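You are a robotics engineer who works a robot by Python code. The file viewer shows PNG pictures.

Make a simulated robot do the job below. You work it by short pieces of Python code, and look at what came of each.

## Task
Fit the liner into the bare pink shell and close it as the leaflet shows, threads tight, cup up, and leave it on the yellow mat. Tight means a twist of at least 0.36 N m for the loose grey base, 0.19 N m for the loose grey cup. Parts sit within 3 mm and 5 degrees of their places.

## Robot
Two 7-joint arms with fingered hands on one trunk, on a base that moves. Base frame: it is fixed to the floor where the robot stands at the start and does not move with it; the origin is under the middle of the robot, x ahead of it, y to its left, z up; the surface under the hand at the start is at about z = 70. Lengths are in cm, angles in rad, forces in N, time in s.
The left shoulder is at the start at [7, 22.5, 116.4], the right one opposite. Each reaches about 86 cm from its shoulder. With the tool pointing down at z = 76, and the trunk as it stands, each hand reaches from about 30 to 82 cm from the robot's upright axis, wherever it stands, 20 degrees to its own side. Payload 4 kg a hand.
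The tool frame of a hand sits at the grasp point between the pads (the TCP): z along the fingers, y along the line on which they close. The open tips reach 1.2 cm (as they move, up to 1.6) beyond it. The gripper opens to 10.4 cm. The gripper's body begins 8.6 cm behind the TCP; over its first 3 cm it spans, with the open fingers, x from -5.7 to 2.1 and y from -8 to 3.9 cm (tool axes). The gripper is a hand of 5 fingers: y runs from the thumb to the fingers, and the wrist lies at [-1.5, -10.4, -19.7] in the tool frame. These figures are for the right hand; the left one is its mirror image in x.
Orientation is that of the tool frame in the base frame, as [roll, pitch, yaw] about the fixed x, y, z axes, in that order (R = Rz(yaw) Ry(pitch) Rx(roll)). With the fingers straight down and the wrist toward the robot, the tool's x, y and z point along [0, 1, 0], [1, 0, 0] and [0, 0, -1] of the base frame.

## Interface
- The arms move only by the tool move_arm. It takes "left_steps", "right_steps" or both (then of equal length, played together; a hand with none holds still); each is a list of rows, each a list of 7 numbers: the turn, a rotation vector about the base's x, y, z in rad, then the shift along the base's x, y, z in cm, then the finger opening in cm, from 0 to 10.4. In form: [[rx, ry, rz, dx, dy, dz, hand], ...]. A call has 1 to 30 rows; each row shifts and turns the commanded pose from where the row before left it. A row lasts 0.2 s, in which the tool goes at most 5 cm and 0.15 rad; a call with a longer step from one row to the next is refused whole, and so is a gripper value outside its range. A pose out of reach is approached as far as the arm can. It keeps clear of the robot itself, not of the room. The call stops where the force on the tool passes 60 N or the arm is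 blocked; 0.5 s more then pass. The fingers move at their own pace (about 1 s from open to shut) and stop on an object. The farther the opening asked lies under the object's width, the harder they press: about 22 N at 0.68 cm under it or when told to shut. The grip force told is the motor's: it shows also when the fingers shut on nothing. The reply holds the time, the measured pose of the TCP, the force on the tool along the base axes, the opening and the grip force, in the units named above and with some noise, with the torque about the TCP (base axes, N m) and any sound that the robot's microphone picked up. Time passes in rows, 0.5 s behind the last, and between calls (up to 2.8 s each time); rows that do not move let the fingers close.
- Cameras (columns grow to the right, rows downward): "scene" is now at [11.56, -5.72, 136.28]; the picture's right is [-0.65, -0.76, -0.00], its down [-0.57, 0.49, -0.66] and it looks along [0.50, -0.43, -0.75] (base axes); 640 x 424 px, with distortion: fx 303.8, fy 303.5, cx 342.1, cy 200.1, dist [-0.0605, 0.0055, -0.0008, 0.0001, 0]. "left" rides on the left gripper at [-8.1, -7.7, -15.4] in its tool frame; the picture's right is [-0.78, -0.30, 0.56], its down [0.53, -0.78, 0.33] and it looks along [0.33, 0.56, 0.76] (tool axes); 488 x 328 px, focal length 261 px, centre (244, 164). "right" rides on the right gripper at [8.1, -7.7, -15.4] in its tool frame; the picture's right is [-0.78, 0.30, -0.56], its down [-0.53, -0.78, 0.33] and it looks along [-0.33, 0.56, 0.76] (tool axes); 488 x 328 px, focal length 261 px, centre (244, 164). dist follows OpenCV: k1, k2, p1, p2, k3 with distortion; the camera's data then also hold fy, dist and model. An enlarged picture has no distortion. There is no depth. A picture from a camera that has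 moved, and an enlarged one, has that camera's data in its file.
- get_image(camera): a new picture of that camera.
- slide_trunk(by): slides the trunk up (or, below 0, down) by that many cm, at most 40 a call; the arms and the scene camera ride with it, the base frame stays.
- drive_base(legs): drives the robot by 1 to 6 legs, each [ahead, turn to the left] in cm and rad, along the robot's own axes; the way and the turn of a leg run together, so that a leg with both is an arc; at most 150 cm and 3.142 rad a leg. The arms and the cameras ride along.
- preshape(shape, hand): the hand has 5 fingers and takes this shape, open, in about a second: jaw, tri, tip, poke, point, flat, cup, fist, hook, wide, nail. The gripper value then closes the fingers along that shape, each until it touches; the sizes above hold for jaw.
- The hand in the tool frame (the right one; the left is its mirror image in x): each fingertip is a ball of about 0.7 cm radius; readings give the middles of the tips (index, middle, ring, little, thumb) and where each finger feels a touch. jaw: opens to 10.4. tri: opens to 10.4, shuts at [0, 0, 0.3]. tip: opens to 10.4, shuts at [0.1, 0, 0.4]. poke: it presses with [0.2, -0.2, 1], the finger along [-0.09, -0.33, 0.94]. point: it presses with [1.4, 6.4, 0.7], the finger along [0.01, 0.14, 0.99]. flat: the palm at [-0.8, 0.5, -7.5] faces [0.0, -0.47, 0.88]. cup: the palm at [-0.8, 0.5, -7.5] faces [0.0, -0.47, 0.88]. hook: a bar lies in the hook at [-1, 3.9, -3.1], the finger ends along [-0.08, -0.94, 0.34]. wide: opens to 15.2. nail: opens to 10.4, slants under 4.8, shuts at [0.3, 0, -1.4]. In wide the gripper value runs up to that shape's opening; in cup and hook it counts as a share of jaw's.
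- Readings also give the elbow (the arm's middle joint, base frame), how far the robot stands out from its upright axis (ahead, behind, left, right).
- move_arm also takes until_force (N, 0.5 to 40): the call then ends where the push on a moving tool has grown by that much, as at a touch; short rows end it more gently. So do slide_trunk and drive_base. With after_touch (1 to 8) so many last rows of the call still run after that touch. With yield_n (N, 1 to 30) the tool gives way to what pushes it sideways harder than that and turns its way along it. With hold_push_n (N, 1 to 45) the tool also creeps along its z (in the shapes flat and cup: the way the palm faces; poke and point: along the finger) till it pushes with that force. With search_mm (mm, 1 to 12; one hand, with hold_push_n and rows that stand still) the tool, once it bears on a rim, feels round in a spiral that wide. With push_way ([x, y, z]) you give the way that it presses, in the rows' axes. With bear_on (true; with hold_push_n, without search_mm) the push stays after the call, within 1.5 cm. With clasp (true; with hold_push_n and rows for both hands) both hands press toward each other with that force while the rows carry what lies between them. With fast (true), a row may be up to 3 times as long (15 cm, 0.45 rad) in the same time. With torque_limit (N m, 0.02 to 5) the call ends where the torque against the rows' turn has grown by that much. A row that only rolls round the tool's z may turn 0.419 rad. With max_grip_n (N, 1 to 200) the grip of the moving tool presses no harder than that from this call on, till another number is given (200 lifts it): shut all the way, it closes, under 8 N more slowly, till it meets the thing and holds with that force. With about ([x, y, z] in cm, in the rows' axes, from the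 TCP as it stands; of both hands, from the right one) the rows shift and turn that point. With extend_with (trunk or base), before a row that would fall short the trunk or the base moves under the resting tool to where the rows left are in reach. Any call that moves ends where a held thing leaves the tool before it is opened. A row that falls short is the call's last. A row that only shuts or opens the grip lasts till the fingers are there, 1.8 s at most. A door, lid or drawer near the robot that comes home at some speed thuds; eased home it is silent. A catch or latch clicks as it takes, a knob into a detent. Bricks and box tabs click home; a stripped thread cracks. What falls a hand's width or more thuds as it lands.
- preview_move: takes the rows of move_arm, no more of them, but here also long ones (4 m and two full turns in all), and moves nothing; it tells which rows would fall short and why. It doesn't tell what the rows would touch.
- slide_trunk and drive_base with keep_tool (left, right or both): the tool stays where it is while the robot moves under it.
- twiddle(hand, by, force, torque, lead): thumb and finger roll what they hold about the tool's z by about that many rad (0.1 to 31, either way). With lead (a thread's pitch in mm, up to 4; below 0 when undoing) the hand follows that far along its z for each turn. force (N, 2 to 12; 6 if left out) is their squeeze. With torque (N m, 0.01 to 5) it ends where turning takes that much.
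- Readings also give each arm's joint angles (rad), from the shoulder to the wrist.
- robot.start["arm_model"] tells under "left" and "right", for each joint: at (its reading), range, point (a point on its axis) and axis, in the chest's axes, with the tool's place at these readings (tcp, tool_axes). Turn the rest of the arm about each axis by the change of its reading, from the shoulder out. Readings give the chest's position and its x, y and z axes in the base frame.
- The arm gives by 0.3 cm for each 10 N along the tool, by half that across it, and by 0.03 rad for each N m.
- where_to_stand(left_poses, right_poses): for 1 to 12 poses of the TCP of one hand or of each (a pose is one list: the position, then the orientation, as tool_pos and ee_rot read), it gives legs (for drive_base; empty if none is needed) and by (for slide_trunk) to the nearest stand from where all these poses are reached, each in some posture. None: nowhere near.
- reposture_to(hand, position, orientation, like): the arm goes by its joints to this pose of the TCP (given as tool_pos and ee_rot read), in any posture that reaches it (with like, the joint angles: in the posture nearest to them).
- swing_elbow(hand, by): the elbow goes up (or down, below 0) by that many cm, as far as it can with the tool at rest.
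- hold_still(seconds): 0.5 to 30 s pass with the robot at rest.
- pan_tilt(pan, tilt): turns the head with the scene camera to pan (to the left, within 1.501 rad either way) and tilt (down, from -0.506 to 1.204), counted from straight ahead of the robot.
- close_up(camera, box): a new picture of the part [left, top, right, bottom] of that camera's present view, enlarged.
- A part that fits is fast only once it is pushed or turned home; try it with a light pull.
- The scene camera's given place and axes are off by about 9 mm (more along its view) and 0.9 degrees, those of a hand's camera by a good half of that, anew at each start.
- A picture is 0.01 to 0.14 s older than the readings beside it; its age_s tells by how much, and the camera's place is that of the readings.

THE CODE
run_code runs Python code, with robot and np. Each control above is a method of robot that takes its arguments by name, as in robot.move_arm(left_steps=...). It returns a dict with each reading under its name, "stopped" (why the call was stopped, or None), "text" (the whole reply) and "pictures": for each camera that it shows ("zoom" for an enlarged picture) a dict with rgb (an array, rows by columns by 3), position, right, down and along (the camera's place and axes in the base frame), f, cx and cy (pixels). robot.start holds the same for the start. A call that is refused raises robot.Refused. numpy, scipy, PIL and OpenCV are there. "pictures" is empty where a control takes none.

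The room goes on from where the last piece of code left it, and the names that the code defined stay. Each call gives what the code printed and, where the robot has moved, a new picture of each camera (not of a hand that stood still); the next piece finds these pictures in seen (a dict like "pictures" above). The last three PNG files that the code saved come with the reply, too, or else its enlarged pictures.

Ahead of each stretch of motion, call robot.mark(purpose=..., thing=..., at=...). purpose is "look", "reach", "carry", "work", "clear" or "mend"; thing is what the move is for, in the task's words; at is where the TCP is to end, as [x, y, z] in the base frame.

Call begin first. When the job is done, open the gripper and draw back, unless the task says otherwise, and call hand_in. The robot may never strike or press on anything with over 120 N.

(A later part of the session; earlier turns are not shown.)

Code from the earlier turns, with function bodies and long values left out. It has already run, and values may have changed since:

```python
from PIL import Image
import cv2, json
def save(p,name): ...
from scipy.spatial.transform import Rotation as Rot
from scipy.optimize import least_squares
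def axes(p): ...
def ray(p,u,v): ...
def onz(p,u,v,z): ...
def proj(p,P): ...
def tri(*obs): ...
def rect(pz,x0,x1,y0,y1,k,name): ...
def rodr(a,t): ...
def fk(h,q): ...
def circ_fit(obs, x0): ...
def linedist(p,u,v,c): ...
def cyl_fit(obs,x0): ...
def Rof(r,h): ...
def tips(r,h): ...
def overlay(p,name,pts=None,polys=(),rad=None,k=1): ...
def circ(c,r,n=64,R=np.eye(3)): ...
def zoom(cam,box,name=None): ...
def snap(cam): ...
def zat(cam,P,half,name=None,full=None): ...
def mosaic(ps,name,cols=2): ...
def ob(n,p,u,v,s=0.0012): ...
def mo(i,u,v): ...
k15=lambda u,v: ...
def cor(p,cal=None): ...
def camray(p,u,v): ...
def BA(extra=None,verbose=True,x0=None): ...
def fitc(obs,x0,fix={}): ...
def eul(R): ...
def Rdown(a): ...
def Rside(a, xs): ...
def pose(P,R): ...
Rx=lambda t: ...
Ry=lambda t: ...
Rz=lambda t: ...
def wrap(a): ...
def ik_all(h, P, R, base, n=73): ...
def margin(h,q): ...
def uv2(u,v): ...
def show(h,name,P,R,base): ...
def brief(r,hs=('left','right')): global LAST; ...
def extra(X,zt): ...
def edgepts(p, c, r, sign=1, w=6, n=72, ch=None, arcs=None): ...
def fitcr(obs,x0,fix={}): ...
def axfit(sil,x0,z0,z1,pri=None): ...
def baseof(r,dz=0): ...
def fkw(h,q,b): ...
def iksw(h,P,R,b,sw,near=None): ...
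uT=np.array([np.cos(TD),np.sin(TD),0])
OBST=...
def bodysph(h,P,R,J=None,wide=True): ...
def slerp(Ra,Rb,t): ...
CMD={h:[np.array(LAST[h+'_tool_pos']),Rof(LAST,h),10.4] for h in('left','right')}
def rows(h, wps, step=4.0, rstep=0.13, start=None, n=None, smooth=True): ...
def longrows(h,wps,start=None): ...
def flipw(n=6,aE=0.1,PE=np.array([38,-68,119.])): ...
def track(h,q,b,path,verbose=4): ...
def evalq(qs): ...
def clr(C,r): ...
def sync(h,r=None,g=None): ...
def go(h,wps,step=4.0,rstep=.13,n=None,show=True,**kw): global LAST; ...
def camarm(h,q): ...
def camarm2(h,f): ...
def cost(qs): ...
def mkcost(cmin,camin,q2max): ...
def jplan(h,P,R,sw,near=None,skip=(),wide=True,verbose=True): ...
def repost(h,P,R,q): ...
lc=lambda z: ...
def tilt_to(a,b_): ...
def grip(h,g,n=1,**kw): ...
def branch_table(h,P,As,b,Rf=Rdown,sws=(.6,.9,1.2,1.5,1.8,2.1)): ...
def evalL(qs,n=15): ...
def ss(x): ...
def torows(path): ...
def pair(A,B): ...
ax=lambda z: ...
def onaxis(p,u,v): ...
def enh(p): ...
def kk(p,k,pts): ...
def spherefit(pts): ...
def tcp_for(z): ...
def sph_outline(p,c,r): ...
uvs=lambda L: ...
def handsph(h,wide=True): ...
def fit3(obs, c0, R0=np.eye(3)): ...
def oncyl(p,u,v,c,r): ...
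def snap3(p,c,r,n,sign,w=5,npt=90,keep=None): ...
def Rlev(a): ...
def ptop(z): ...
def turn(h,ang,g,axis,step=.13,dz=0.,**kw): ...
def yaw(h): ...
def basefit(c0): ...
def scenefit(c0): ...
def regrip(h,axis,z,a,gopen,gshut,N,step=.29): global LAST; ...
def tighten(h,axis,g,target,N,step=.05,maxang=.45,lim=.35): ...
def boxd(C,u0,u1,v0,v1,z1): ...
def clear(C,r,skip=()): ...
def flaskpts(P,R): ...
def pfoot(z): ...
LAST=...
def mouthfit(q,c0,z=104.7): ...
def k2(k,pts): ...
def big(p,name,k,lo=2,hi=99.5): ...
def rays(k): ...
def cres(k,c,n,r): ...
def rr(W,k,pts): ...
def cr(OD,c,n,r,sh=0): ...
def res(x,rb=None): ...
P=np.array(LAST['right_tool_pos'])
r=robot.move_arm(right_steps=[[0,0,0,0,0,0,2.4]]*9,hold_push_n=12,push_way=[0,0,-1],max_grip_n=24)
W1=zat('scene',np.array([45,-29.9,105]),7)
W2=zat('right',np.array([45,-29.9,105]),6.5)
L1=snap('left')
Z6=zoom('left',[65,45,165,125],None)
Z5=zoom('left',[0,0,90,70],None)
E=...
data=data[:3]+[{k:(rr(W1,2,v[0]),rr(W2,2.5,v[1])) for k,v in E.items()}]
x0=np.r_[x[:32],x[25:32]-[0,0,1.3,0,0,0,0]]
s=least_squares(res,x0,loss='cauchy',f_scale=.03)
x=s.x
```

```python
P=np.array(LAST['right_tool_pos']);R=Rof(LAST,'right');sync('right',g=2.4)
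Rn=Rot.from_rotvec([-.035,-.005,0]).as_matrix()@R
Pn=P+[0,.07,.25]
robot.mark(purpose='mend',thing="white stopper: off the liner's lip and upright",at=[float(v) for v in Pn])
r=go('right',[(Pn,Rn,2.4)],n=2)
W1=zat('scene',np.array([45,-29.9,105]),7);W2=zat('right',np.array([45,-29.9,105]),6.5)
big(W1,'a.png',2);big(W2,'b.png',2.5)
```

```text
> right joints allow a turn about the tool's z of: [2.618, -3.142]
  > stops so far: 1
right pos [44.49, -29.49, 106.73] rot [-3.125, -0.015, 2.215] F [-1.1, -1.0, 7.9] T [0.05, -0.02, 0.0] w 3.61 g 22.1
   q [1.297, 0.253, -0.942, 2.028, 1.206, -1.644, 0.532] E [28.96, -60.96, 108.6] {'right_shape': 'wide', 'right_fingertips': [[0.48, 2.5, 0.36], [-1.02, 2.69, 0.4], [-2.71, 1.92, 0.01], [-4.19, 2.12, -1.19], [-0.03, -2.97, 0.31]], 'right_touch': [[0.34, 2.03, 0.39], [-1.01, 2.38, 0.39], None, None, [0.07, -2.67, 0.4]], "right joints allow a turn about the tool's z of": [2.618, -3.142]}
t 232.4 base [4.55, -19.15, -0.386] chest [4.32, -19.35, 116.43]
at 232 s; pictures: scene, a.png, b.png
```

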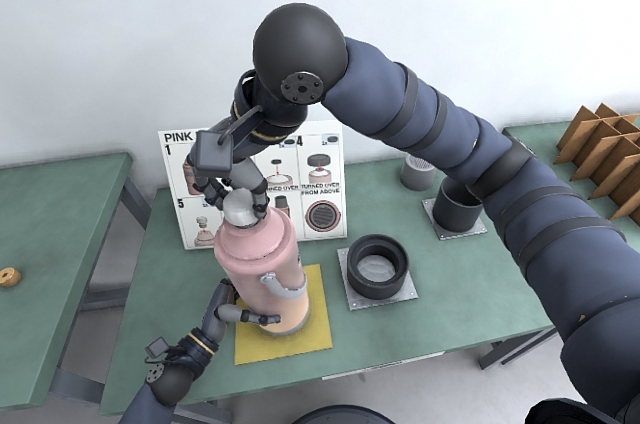

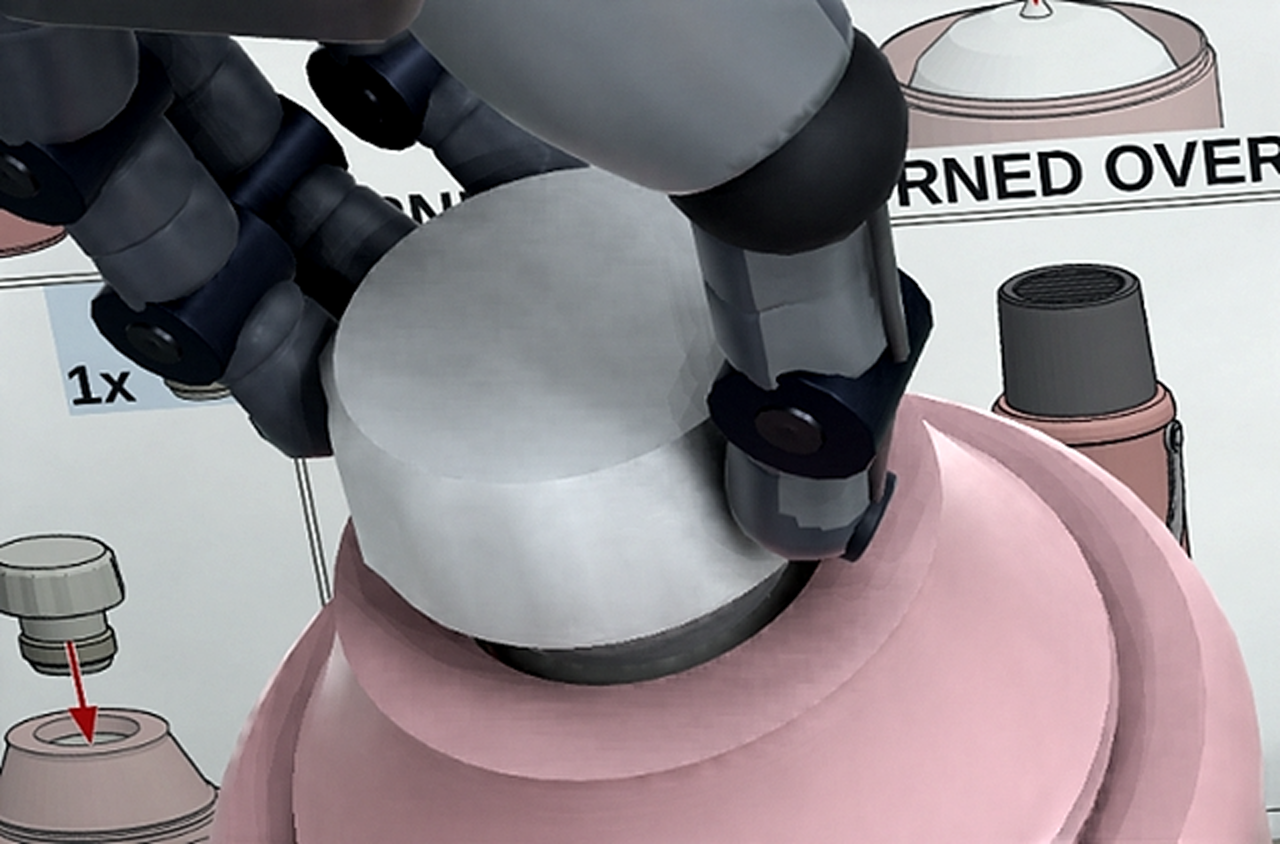

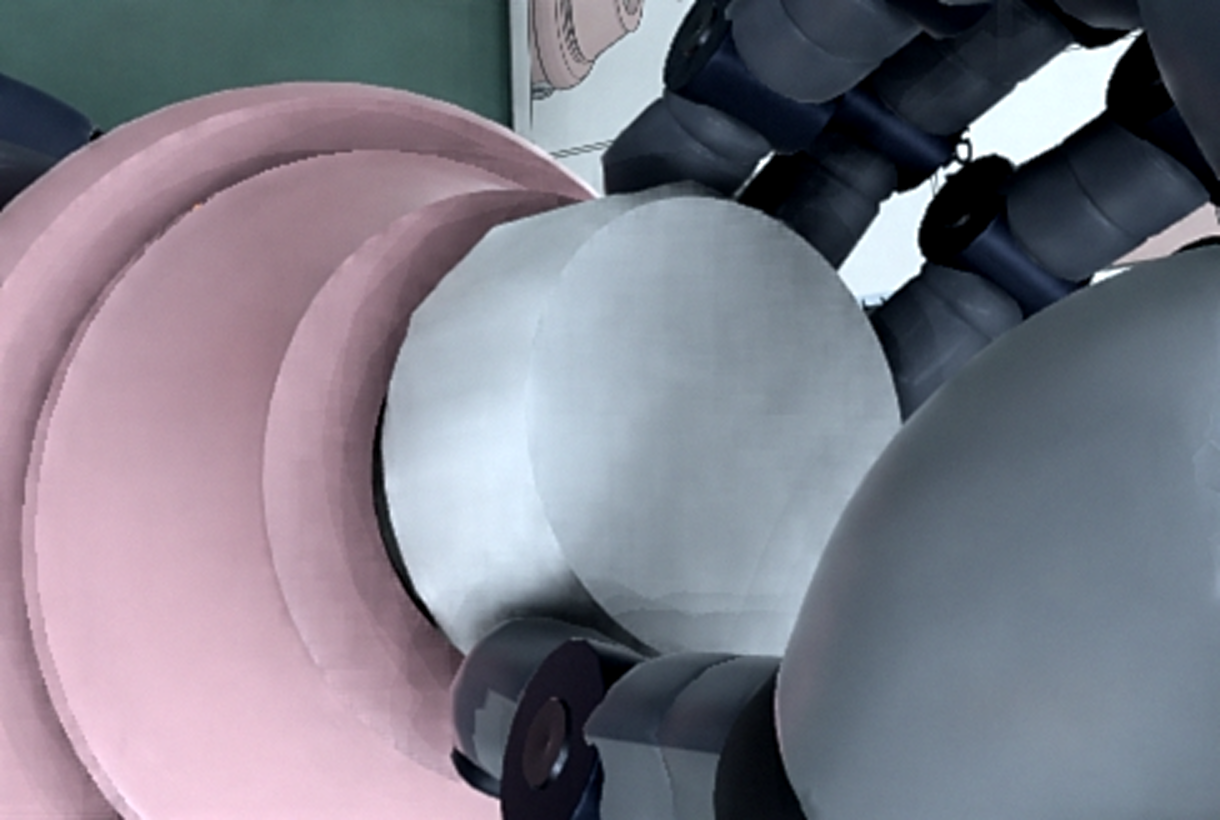

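```python
Pc,Rc,_=CMD['right']
r=go('right',[(Pc+[0,0,.45],Rc,2.4),(Pc+[.03,-.1,.5],Rc,2.4)],n=None,step=.5)
W1=zat('scene',np.array([45,-29.9,105]),7);W2=zat('right',np.array([45,-29.9,105]),6.5)
big(W1,'a.png',2);big(W2,'b.png',2.5)
```

```text
> right joints allow a turn about the tool's z of: [2.618, -3.142]
  > stops so far: 1
right pos [44.66, -29.56, 106.82] rot [-3.12, -0.018, 2.216] F [-0.7, -0.2, -0.9] T [-0.03, 0.04, -0.02] w 3.56 g 15.7
   q [1.302, 0.253, -0.941, 2.021, 1.213, -1.649, 0.527] E [28.85, -61.07, 109.09] {'right_shape': 'wide', 'right_fingertips': [[0.63, 2.56, 0.38], [-1.13, 2.7, 0.39], [-2.71, 1.92, 0.01], [-4.19, 2.12, -1.19], [0.08, -3.06, 0.31]], 'right_touch': [[0.51, 2.18, 0.51], [-0.98, 2.29, 0.47], None, None, [-0.06, -2.39, 0.43]], "right joints allow a turn about the tool's z of": [2.618, -3.142]}
t 233.3 base [4.56, -19.15, -0.386] chest [4.37, -19.36, 116.55]
at 233 s; pictures: scene, a.png, b.png
```

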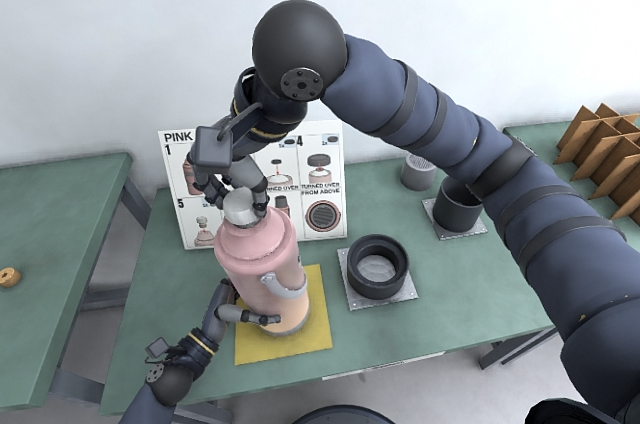

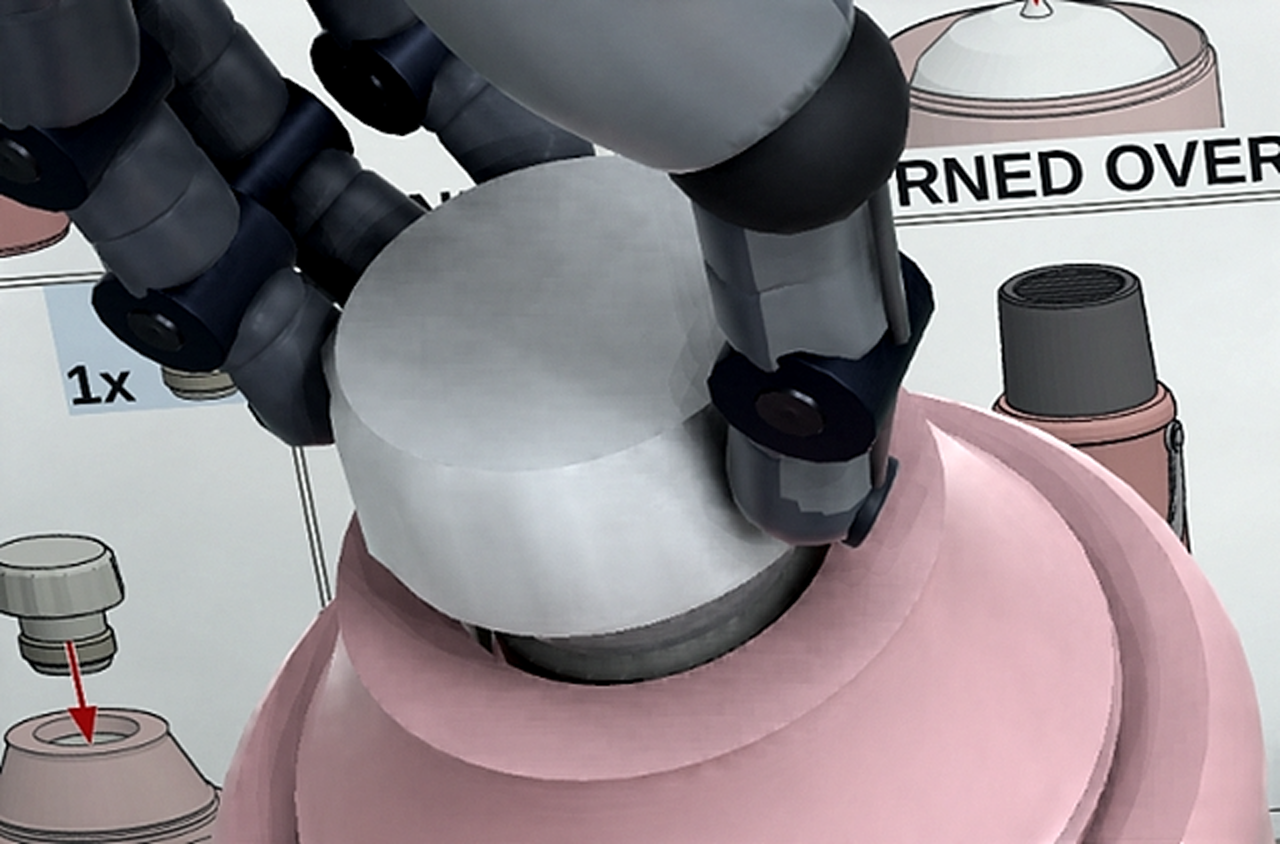

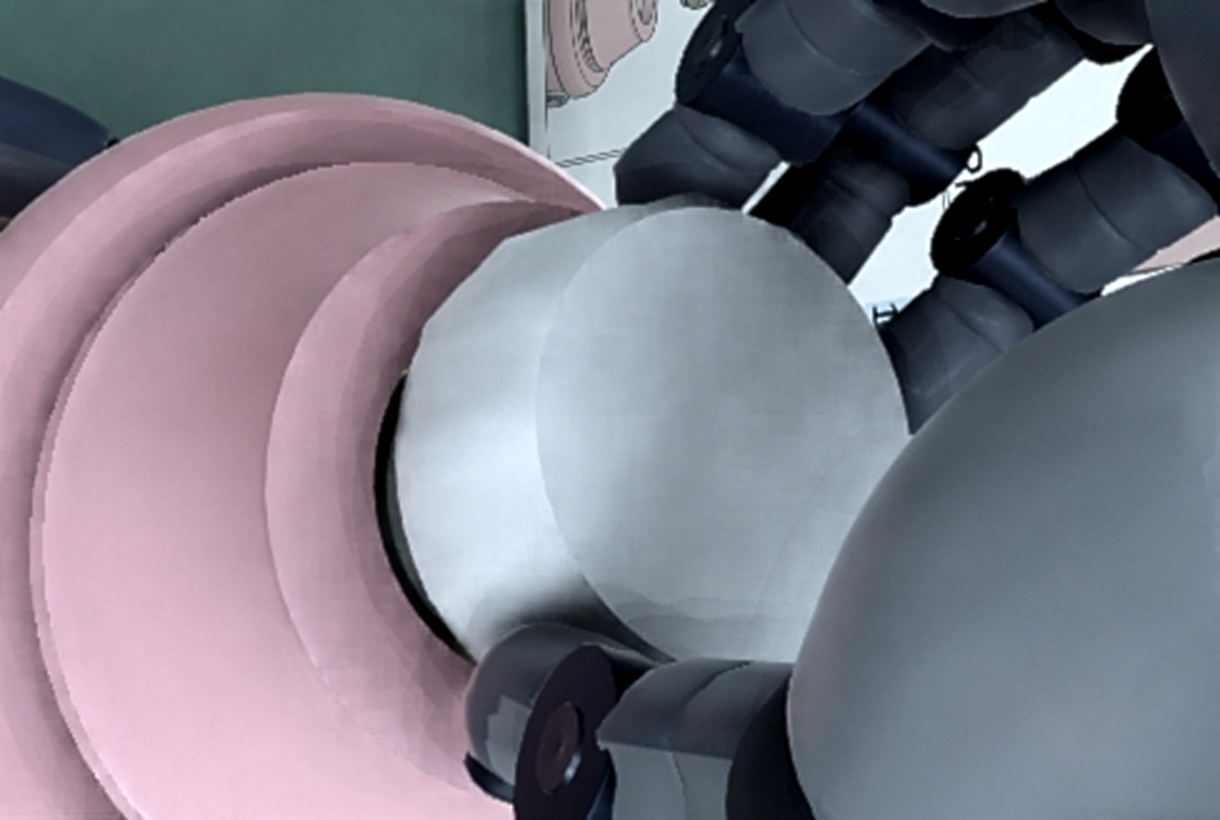

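```python
E={'top':([(336,345),(348,293),(388,242),(445,198),(520,166),(600,156),(712,403),(655,442),(585,464),(505,470),(435,457),(375,423),(345,388)],[(538,400),(550,325),(585,258),(645,217),(705,208),(775,226),(835,266),(885,332),(910,420),(545,485),(575,560),(620,625),(672,660)]),
'hb':([(370,553),(408,595),(468,625),(532,637),(592,636),(652,624),(712,602),(755,575),(790,550)],[(394,460),(405,385),(425,325),(465,277),(505,238),(402,535),(430,598),(470,652)]),
'bt':([],[]),'bb':([],[]),
'mo':([(338,602),(347,667),(403,740),(483,771),(583,781),(703,757),(813,700),(893,619),(940,524),(943,454)],[(266,480),(284,372),(332,285),(402,230),(279,578),(322,683)]),
'mi':([(505,662),(605,686),(705,668),(775,622),(825,555)],[(375,485),(385,415),(405,372),(385,555),(420,620),(470,660)])}
data=data[:4]+[{k:(rr(W1,2,v[0]),rr(W2,2.5,v[1])) for k,v in E.items()}]
x0=np.r_[x[:39],x[32:39]]
s=least_squares(res,x0,loss='cauchy',f_scale=.03);x=s.x
print(np.round(x[:11],3),np.median(abs(s.fun)))
for j in range(5):
    y=x[11+7*j:18+7*j];n=np.r_[y[3:5],1];n/=np.linalg.norm(n);print(np.round(y,3),'band bottom',y[:3]-n*x[6],'head underside',y[:3]-n*x[4])
print(fitcr([(W1,k2(2,E['mo'][0]))],[44.8,-30,103.9,3.25],{2:103.9,3:3.25}))
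Z=zat('scene',np.array([44,-29.9,104]),4);im=(255*np.clip(Z['rgb']/140.,0,1)**.6).astype(np.uint8);Image.fromarray(cv2.resize(im,None,fx=2,fy=2,interpolation=cv2.INTER_CUBIC)).save('a.png');Zs=Z;Z=np.array([0,0,1.])
```

```text
[  2.22   2.6    1.82   1.82   2.12   3.89   4.77   3.26   2.08  44.75
 -29.91] 0.017078783588268642
[ 44.66 -30.03 108.8   -0.03   0.02   0.1    0.18] band bottom [ 44.8  -30.13 104.03] head underside [ 44.72 -30.07 106.68]
[ 44.45 -29.79 108.67  -0.06   0.07   0.18   0.26] band bottom [ 44.75 -30.14 103.92] head underside [ 44.58 -29.95 106.57]
[ 44.89 -29.96 108.57   0.01  -0.03   0.05   0.1 ] band bottom [ 44.84 -29.82 103.8 ] head underside [ 44.87 -29.9  106.45]
[ 44.79 -30.01 107.25   0.01  -0.06   0.09   0.07] band bottom [ 44.75 -29.71 102.49] head underside [ 44.77 -29.88 105.14]
[ 44.89 -29.99 107.34   0.01  -0.03   0.21   0.08] band bottom [ 44.82 -29.83 102.57] head underside [ 44.86 -29.92 105.23]
(array([ 44.72, -29.88, 103.9 ,   3.25]), 0.032)
at 233 s; pictures: a.png
```

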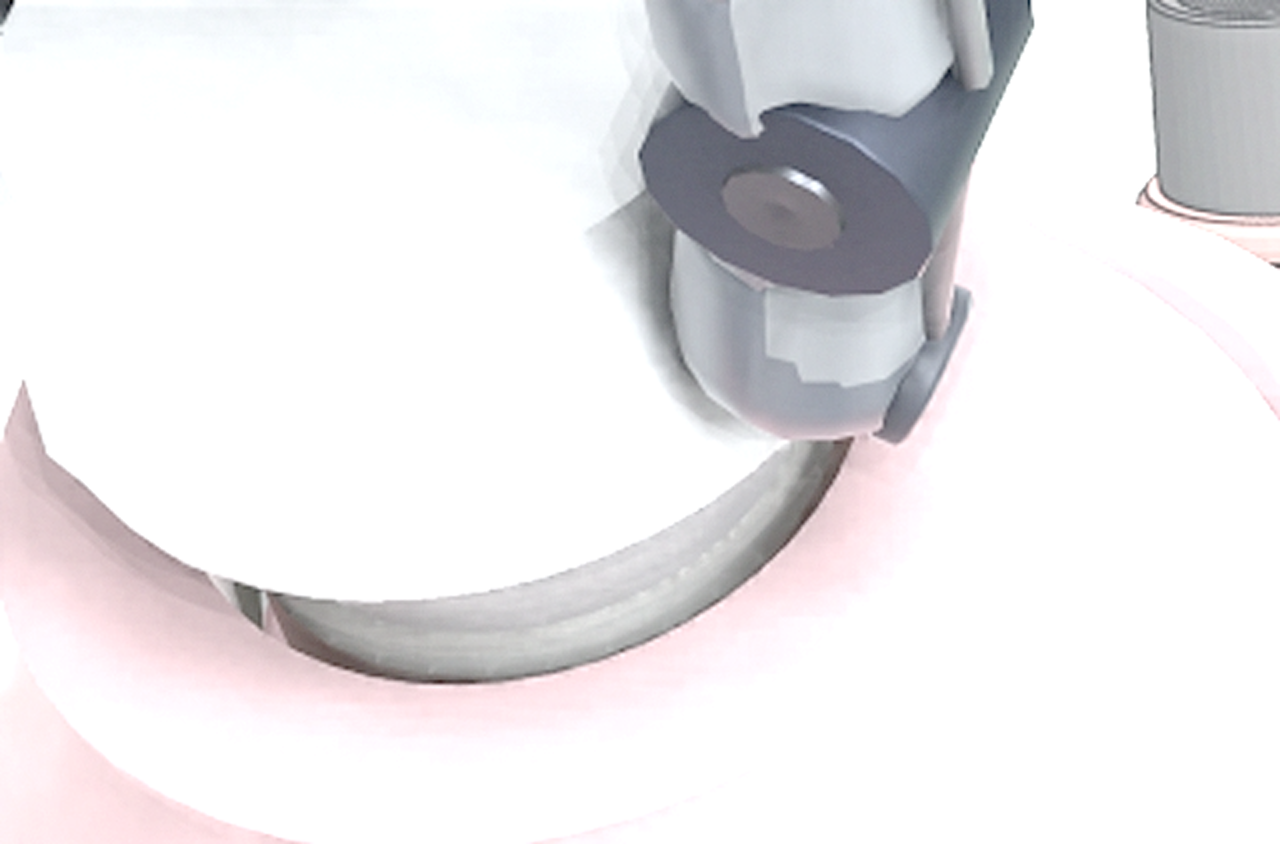

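```python
P=np.array(LAST['right_tool_pos'])
robot.mark(purpose='work',thing='press the white stopper home',at=[float(P[0])-.08,float(P[1])-.03,105.5])
r=go('right',[(CMD['right'][0]+[-.08,-.03,0],CMD['right'][1],2.4)],n=1,show=False)
r=robot.move_arm(right_steps=[[0,0,0,0,0,0,2.4]]*5,hold_push_n=18,search_mm=3,push_way=[0,0,-1],max_grip_n=28);brief(r);sync('right',g=2.4)
W1=zat('scene',np.array([45,-29.9,105]),7);W2=zat('right',np.array([45,-29.9,105]),6.5)
big(W1,'a.png',2);big(W2,'b.png',2.5)
```

```text
STOPPED: stopped in row 5 (right hand): it sank and bears again, or is held from two sides; the commanded pose is now the measured one
  > right joints allow a turn about the tool's z of: [2.618, -3.316]
  > the right tool went since the first touch: [0.05, 0.11, -1.1]
  > heard: snap
  > stops so far: 1
  > stopped in row 5 (right hand): it sank and bears again, or is held from two sides; the commanded pose is now the measured one
left pos [45.42, -29.38, 82.47] rot [1.359, 1.562, -0.436] F [2.5, 0.9, -0.2] T [-0.05, 0.06, -0.01] w 11.01 g 17.8
   q [-0.295, 0.429, -0.321, 1.861, 2.239, -0.375, -0.403] E [17.88, 13.7, 86.92] {'left_mean force': [1.26, 0.96, 0.04], 'left_shape': 'wide', 'left_fingertips': [[-0.58, 6.04, 0.23], [1.1, 5.95, 0.41], [2.7, 5.92, 0.03], [4.34, 5.81, -2.08], [0.05, -6.83, -0.22]], 'left_touch': [[-0.81, 4.6, -2.41], [1.1, 5.5, 0.48], [2.74, 5.35, 0.11], None, [-0.07, -5.86, -2.09]]}
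right pos [44.64, -29.51, 105.67] rot [-3.131, -0.013, 2.222] F [-2.6, -2.0, 3.1] T [0.02, -0.03, 0.01] w 3.59 g 22.3
   q [1.272, 0.262, -0.958, 2.04, 1.182, -1.625, 0.522] E [28.49, -60.92, 107.85] {'right_mean force': [-0.7, -1.15, 5.7], 'right_shape': 'wide', 'right_fingertips': [[0.63, 2.56, 0.38], [-1.14, 2.58, 0.38], [-2.71, 1.92, 0.01], [-4.19, 2.12, -1.19], [0.0, -3.07, 0.32]], 'right_touch': [[0.42, 2.05, 0.36], [-1.01, 2.18, 0.36], None, None, [0.01, -2.55, 0.32]], "right joints allow a turn about the tool's z of": [2.618, -3.316]}
t 244.7 base [4.56, -19.15, -0.386] chest [4.4, -19.28, 116.46]
at 245 s; pictures: scene, right, a.png, b.png
```

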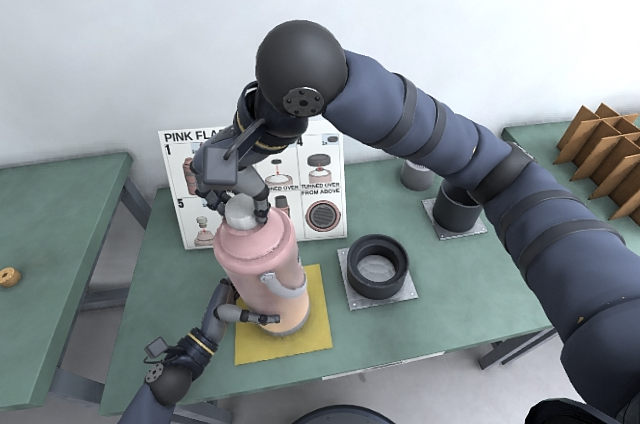

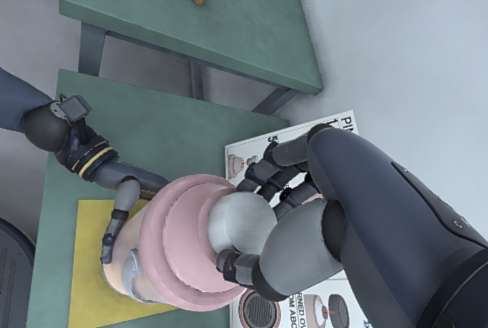

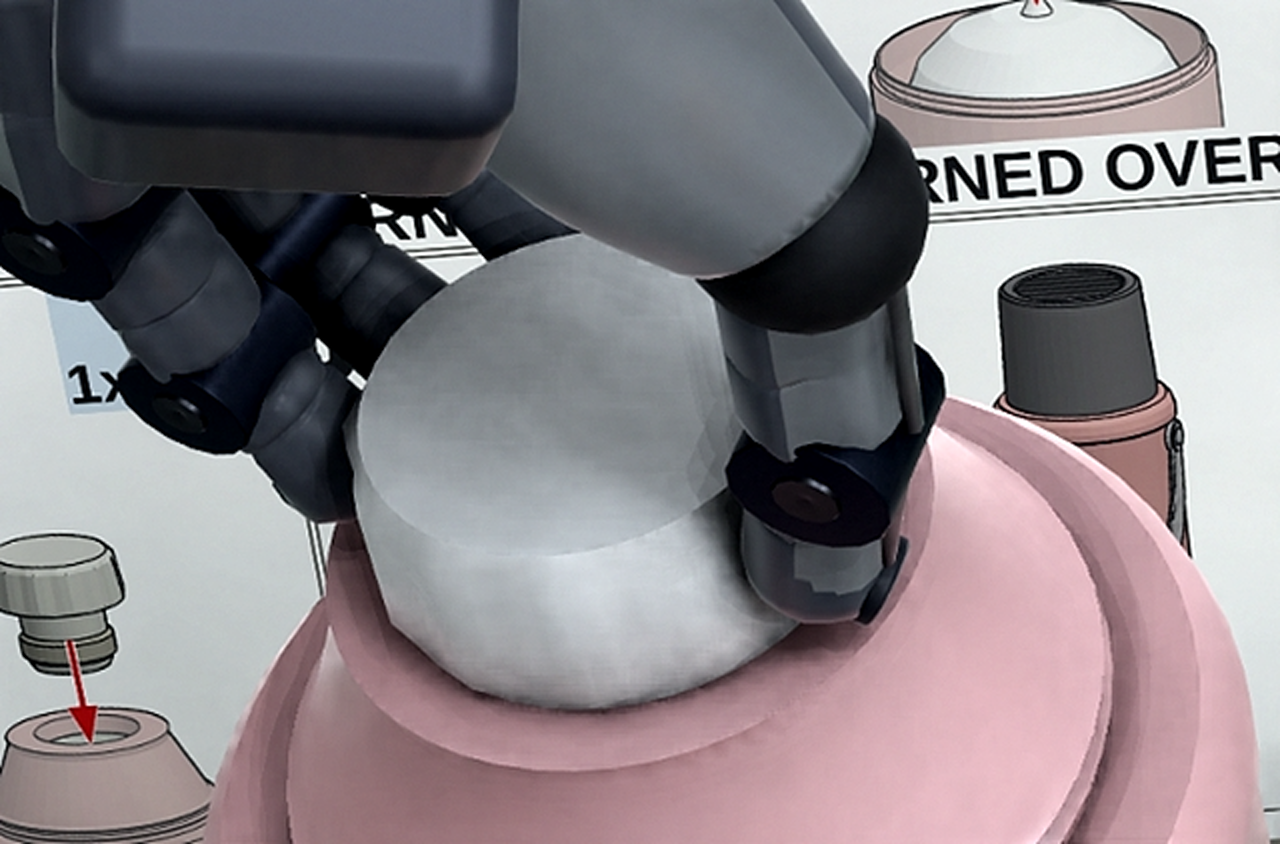

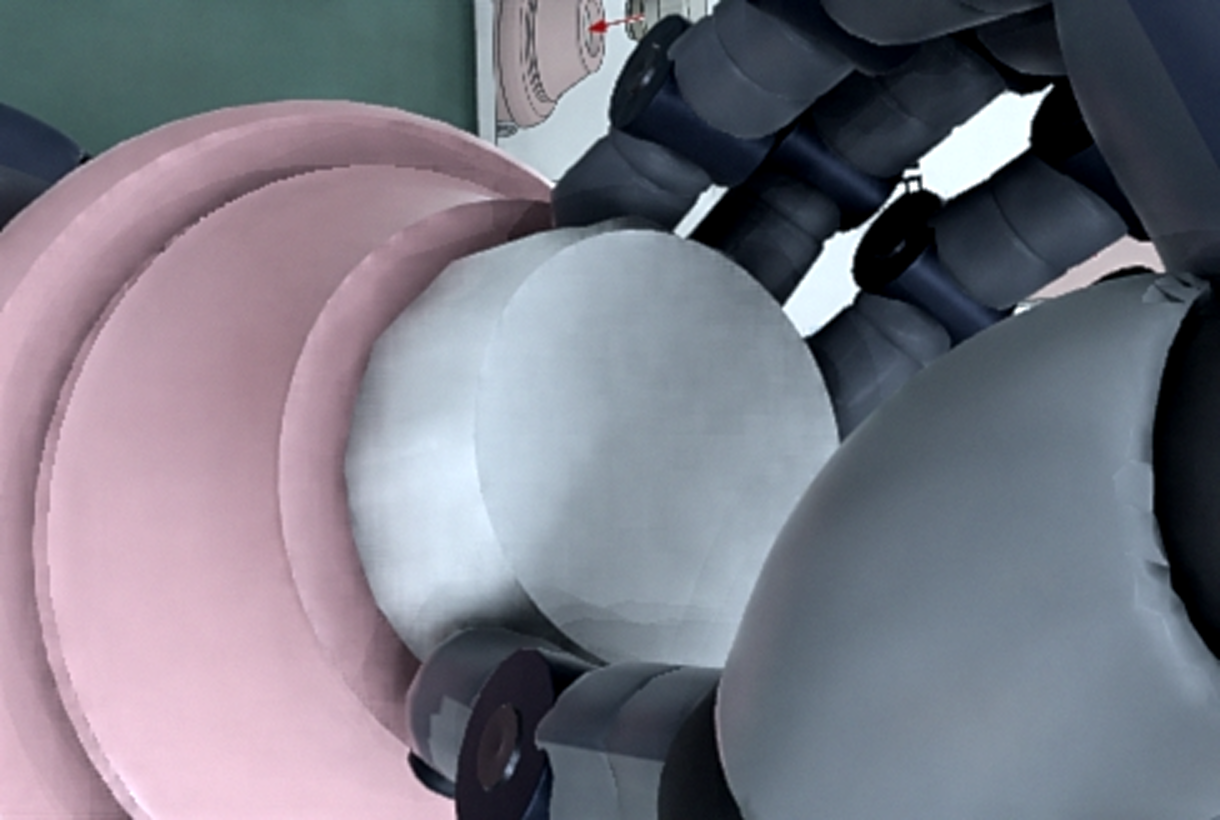

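```python
E={'top':([(359,425),(370,372),(410,320),(465,275),(530,245),(575,234),(725,490),(665,528),(595,550),(520,555),(450,541),(395,507),(367,470)],[(476,420),(487,345),(520,280),(575,240),(635,230),(700,246),(760,283),(810,345),(836,430),(483,500),(512,570),(555,628),(605,662)]),
'hb':([(390,625),(430,668),(480,695),(545,709),(605,709),(665,698),(725,674),(765,648),(795,626)],[(345,470),(355,400),(375,342),(412,298),(455,262),(352,540),(378,605),(415,660)]),
'bt':([],[]),'bb':([],[]),
'mo':([(327,595),(336,660),(392,732),(472,762),(572,771),(692,748),(802,692),(930,510),(934,460)],[(279,480),(295,375),(340,288),(410,228),(292,578),(335,675)]),
'mi':([],[])}
data=data[:5]+[{k:(rr(W1,2,v[0]),rr(W2,2.5,v[1])) for k,v in E.items()}]
x0=np.r_[x[:46],x[39:46]-[0,0,1.2,0,0,0,0]]
s=least_squares(res,x0,loss='cauchy',f_scale=.03);x=s.x
y=x[46:53];n=np.r_[y[3:5],1];n/=np.linalg.norm(n);print(np.round(y,3),'head underside',y[:3]-n*x[4])
print(fitcr([(W1,k2(2,E['mo'][0]))],[44.8,-30,103.9,3.25],{2:103.9,3:3.25}))
print(OBST)
```

```text
[ 44.83 -29.83 106.19  -0.01  -0.02   0.17   0.2 ] head underside [ 44.86 -29.8  104.07]
(array([ 44.85, -29.82, 103.9 ,   3.25]), 0.031)
{'lholder': (42.2, -81.6, 6.1, 70, 81.5), 'cup': (58.65, -83, 5, 70, 78.5), 'sholder': (40.6, -52.7, 7.2, 70, 76.6), 'flask': (np.float64(45.23), np.float64(-29.7), 6.3, 70, 103.9)}
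at 245 s; pictures: none, as the robot has not moved
```

```python
cM=np.array([44.8,-29.87,103.9]);OBST['flask']=(44.9,-29.8,6.3,70,103.9)
cC=np.array([58.92,-83.15]);OBST['cup']=(58.92,-83.15,5.1,70,78.3)
b=baseof(LAST);q=LAST['right_joint angles'];P,R,_=CMD['right']
for aC in(-.75,-.5):
    RC=Rdown(aC)
    wps=[(P+[0,0,5],R,9),((47,-42,113),Rdown(.35),11),((53,-64,106),Rdown(aC+.4),13),((58.5,-81.5,90),RC,14),((*cC,82),RC,14),((*cC,75.7),RC,14)]
    rw,path=rows('right',wps,4.5,.14,start=(P,R,8));Q=track('right',q,b,path,0);print(aC,len(rw))
    for k,(qq,w) in enumerate(zip(Q,path)):
        f=fkw('right',qq,b)
        if k%2==0 or k==len(Q)-1:print(k,np.round(w[0],1),np.round(qq,2),round(np.linalg.norm(f[0]-w[0]),2),clear(*bodysph('right',*f,wide=True),skip=('cup',)),round(camarm2('right',f),1),np.round(f[2][3]))
```

```text
-0.75 18
0 [ 44.6 -29.5 105.7] [ 1.27  0.27 -0.96  2.05  1.18 -1.63  0.52] 0.0 (2.4, 'flask') 13.4 [ 28. -61. 108.]
2 [ 45.4 -33.4 111.3] [ 1.38  0.31 -0.85  1.99  1.28 -1.71  0.54] 0.0 (7.4, 'flask') 13.3 [ 28. -63. 112.]
4 [ 47.1 -41.9 112.4] [ 1.37  0.47 -0.79  1.96  1.26 -1.74  0.54] 0.0 (10.7, 'flask') 13.2 [ 25. -67. 112.]
6 [ 49.2 -50.2 110.4] [ 1.32  0.6  -0.79  1.91  1.15 -1.72  0.57] 0.0 (15.9, 'flask') 13.4 [ 21. -69. 111.]
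8 [ 51.5 -58.5 107.7] [ 1.27  0.69 -0.8   1.8   1.01 -1.67  0.61] 0.0 (13.1, 'leaf') 13.7 [ 19. -71. 110.]
10 [ 53.7 -66.1 103.9] [ 1.22  0.72 -0.83  1.64  0.89 -1.58  0.65] 0.0 (12.2, 'leaf') 14.0 [ 17. -71. 109.]
12 [ 55.7 -72.6  98.1] [ 1.16  0.72 -0.85  1.44  0.78 -1.43  0.65] 0.0 (7.8, 'wall') 14.2 [ 17. -71. 107.]
14 [ 57.7 -78.9  92.2] [ 1.13  0.65 -0.87  1.16  0.7  -1.26  0.65] 0.0 (3.7, 'wall') 14.4 [ 18. -70. 106.]
16 [ 58.8 -82.5  84.6] [ 1.1   0.56 -0.89  0.87  0.66 -1.05  0.61] 0.0 (1.4, 'wall') 14.5 [ 20. -68. 104.]
18 [ 58.9 -83.2  75.7] [ 1.05  0.44 -0.9   0.56  0.66 -0.8   0.53] 0.0 (1.0, 'wall') 14.4 [ 23. -65. 102.]
-0.5 18
0 [ 44.6 -29.5 105.7] [ 1.27  0.27 -0.96  2.05  1.18 -1.63  0.52] 0.0 (2.4, 'flask') 13.4 [ 28. -61. 108.]
2 [ 45.4 -33.4 111.3] [ 1.38  0.31 -0.85  1.99  1.28 -1.71  0.54] 0.0 (7.4, 'flask') 13.3 [ 28. -63. 112.]
4 [ 47.1 -41.9 112.4] [ 1.37  0.47 -0.79  1.96  1.26 -1.74  0.54] 0.0 (10.7, 'flask') 13.2 [ 25. -67. 112.]
6 [ 49.2 -50.2 110.4] [ 1.31  0.61 -0.77  1.89  1.19 -1.69  0.47] 0.0 (16.6, 'flask') 13.1 [ 21. -69. 111.]
8 [ 51.5 -58.5 107.7] [ 1.25  0.7  -0.76  1.76  1.11 -1.61  0.4 ] 0.0 (13.1, 'leaf') 13.1 [ 18. -71. 110.]
10 [ 53.7 -66.1 103.9] [ 1.2   0.74 -0.77  1.6   1.02 -1.5   0.36] 0.0 (10.8, 'leaf') 13.2 [ 17. -72. 109.]
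12 [ 55.7 -72.6  98.1] [ 1.13  0.73 -0.79  1.41  0.92 -1.35  0.35] 0.0 (7.4, 'wall') 13.4 [ 16. -71. 107.]
14 [ 57.7 -78.9  92.2] [ 1.11  0.67 -0.81  1.13  0.84 -1.18  0.32] 0.0 (3.5, 'wall') 13.6 [ 18. -70. 106.]
16 [ 58.8 -82.5  84.6] [ 1.08  0.58 -0.82  0.83  0.82 -0.98  0.24] 0.0 (1.0, 'wall') 13.6 [ 20. -68. 104.]
18 [ 58.9 -83.2  75.7] [ 1.05  0.44 -0.82  0.49  0.87 -0.74  0.07] 0.0 (0.7, 'wall') 13.4 [ 23. -65. 102.]
at 245 s; pictures: none, as the robot has not moved
```

```python
S=snap('scene');Zc=zat('scene',np.array([58,-83,75]),22,full=S)
overlay(cor(Zc),'a.png',polys=[circ([*cC,78.2],4.62),circ([*cC,70.1],5.12)],k=2)
```

```text
at 245 s; pictures: a.png
```

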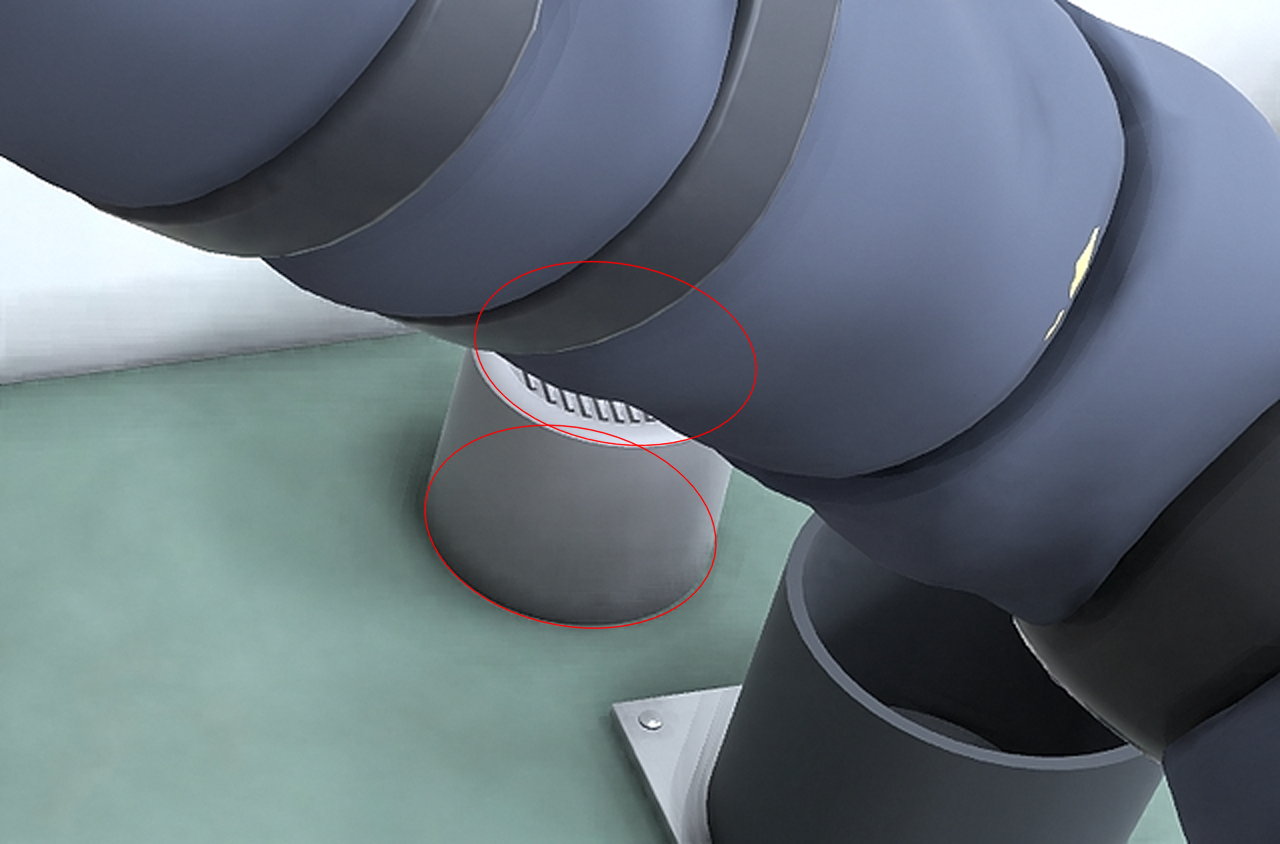

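```python
print(uT,np.r_[cC,0]@uT)
for uv in k2(2,[(2,384),(200,359),(400,334)]):
    O,D=ray(cor(Zc),*uv);Pq=O+D*(70.1-O[2])/D[2];print(Pq,Pq@uT)
for aC in(-.75,-1.0,-1.2):
    RC=Rdown(aC)
    wps=[(P+[0,0,5],R,9),((47,-42,113),Rdown(.3),11),((52.5,-64,106),Rdown(aC+.5),12),((57.5,-81.5,91),RC,13),((*cC,83),RC,13),((*cC,75.7),RC,13)]
    rw,path=rows('right',wps,4.5,.14,start=(P,R,8));Q=track('right',q,b,path,0);print(aC,len(rw))
    for k,(qq,w) in enumerate(zip(Q,path)):
        f=fkw('right',qq,b)
        if k>9 and (k%2==0 or k==len(Q)-1):print(k,np.round(w[0],1),np.round(qq,2),round(np.linalg.norm(f[0]-w[0]),2),clear(*bodysph('right',*f,wide=7.3),skip=('cup',)),round(camarm2('right',f),1),np.round(f[2][3]))
```

```text
[ 0.92 -0.39  0.  ] 86.91617316583785
[ 76.15 -70.51  70.1 ] 97.77295277352003
[ 73.16 -77.56  70.1 ] 97.80092694982639
[ 70.07 -84.81  70.1 ] 97.81565537696889
-0.75 18
10 [ 53.2 -66.4 103.8] [ 1.21  0.75 -0.8   1.64  0.93 -1.55  0.56] 0.0 (12.2, 'leaf') 13.7 [ 16. -72. 109.]
12 [ 55.1 -73.1  98.2] [ 1.14  0.74 -0.83  1.45  0.81 -1.42  0.6 ] 0.0 (9.2, 'wall') 14.1 [ 16. -71. 107.]
14 [ 57.  -79.5  92.4] [ 1.12  0.67 -0.86  1.17  0.7  -1.27  0.64] 0.0 (5.1, 'wall') 14.4 [ 18. -70. 106.]
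16 [ 58.5 -82.7  84.6] [ 1.09  0.57 -0.88  0.88  0.65 -1.05  0.6 ] 0.0 (2.6, 'wall') 14.5 [ 20. -68. 104.]
18 [ 58.9 -83.2  75.7] [ 1.05  0.43 -0.89  0.56  0.65 -0.8   0.53] 0.0 (2.0, 'wall') 14.4 [ 23. -65. 102.]
-1.0 19
10 [ 52.5 -63.8 105.5] [ 1.26  0.71 -0.85  1.72  0.86 -1.69  0.81] 0.0 (13.2, 'leaf') 14.2 [ 18. -71. 110.]
12 [ 54.3 -70.4 100.5] [ 1.2   0.72 -0.88  1.55  0.74 -1.58  0.85] 0.0 (11.1, 'wall') 14.5 [ 17. -71. 108.]
14 [ 56.2 -76.9  94.9] [ 1.16  0.67 -0.91  1.3   0.63 -1.45  0.9 ] 0.0 (7.3, 'wall') 14.9 [ 18. -70. 107.]
16 [ 57.9 -81.8  88.4] [ 1.15  0.58 -0.93  0.98  0.55 -1.27  0.92] 0.0 (4.2, 'wall') 15.1 [ 21. -68. 106.]
18 [ 58.9 -83.1  80. ] [ 1.1   0.46 -0.96  0.69  0.52 -1.02  0.9 ] 0.0 (2.8, 'wall') 15.1 [ 23. -65. 104.]
19 [ 58.9 -83.2  75.7] [ 1.08  0.38 -0.97  0.51  0.51 -0.89  0.88] 0.0 (2.7, 'wall') 15.1 [ 24. -63. 103.]
-1.2 20
10 [ 51.6 -60.3 107.2] [ 1.31  0.66 -0.87  1.8   0.86 -1.8   0.93] 0.0 (13.9, 'leaf') 14.3 [ 19. -70. 111.]
12 [ 53.2 -66.6 103.7] [ 1.27  0.68 -0.91  1.65  0.74 -1.75  1.01] 0.0 (13.8, 'wall') 14.6 [ 19. -71. 110.]
14 [ 55.1 -73.2  98.1] [ 1.21  0.67 -0.94  1.43  0.63 -1.62  1.06] 0.0 (10.0, 'wall') 14.9 [ 19. -70. 108.]
16 [ 57.  -79.6  92.3] [ 1.2   0.59 -0.97  1.1   0.53 -1.47  1.11] 0.0 (6.5, 'wall') 15.2 [ 21. -69. 107.]
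18 [ 58.5 -82.7  84.5] [ 1.16  0.47 -0.99  0.77  0.48 -1.24  1.11] 0.0 (4.1, 'wall') 15.4 [ 23. -66. 106.]
20 [ 58.9 -83.2  75.7] [ 1.14  0.29 -1.01  0.35  0.46 -0.93  1.08] 0.0 (3.5, 'wall') 15.4 [ 27. -61. 104.]
at 245 s; pictures: none, as the robot has not moved
```

```python
aC=-.85;RC=Rdown(aC);P,R,_=CMD['right']
robot.mark(purpose='clear',thing='white stopper',at=[float(P[0]),float(P[1]),float(P[2]+5)])
r=go('right',[(P,R,7.)],n=1,show=False);print(r['right_width'],r['right_grasp_force'],r['right_touch'] if 'right_touch' in r else None)
robot.mark(purpose='reach',thing='grey cup',at=[58.92,-83.15,75.7])
wps=[(P+[0,0,5],R,9),((47,-42,113),Rdown(.3),11),((52.5,-64,106),Rdown(aC+.45),12),((57.5,-81.5,91),RC,13),((*cC,83.5),RC,13)]
r=go('right',wps,4.5,.14)
Wc=zat('right',np.array([*cC,76]),9);overlay(cor(Wc),'a.png',polys=[circ([*cC,78.2],4.62),circ([*cC,70.1],5.12)],k=2.5)
Wf=zat('scene',np.array([44.9,-29.9,102]),9);overlay(cor(Wf),'b.png',polys=[circ(cM,3.25),circ(cM+[0,0,2.2],2.23)],k=2)
```

```text
6.78 0.0 None
  > right joints allow a turn about the tool's z of: [0.524, -0.698]
  > stops so far: 1
right pos [58.93, -83.34, 83.28] rot [-3.134, -0.003, 0.72] F [0.8, -0.1, 0.1] T [0.01, 0.01, 0.01] w 12.77 g 0.1
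   q [1.105, 0.513, -0.885, 0.775, 0.593, -1.044, 0.689] E [21.74, -66.4, 104.21] {'right_shape': 'wide', 'right_fingertips': [[0.57, 7.23, -0.5], [-1.09, 7.21, -0.45], [-2.83, 7.31, -0.73], [-4.25, 6.9, -2.8], [0.0, -7.16, -0.65]], "right joints allow a turn about the tool's z of": [0.524, -0.698]}
t 250.2 base [4.56, -19.15, -0.386] chest [4.43, -19.3, 116.47]
at 250 s; pictures: scene, right, a.png, b.png
```

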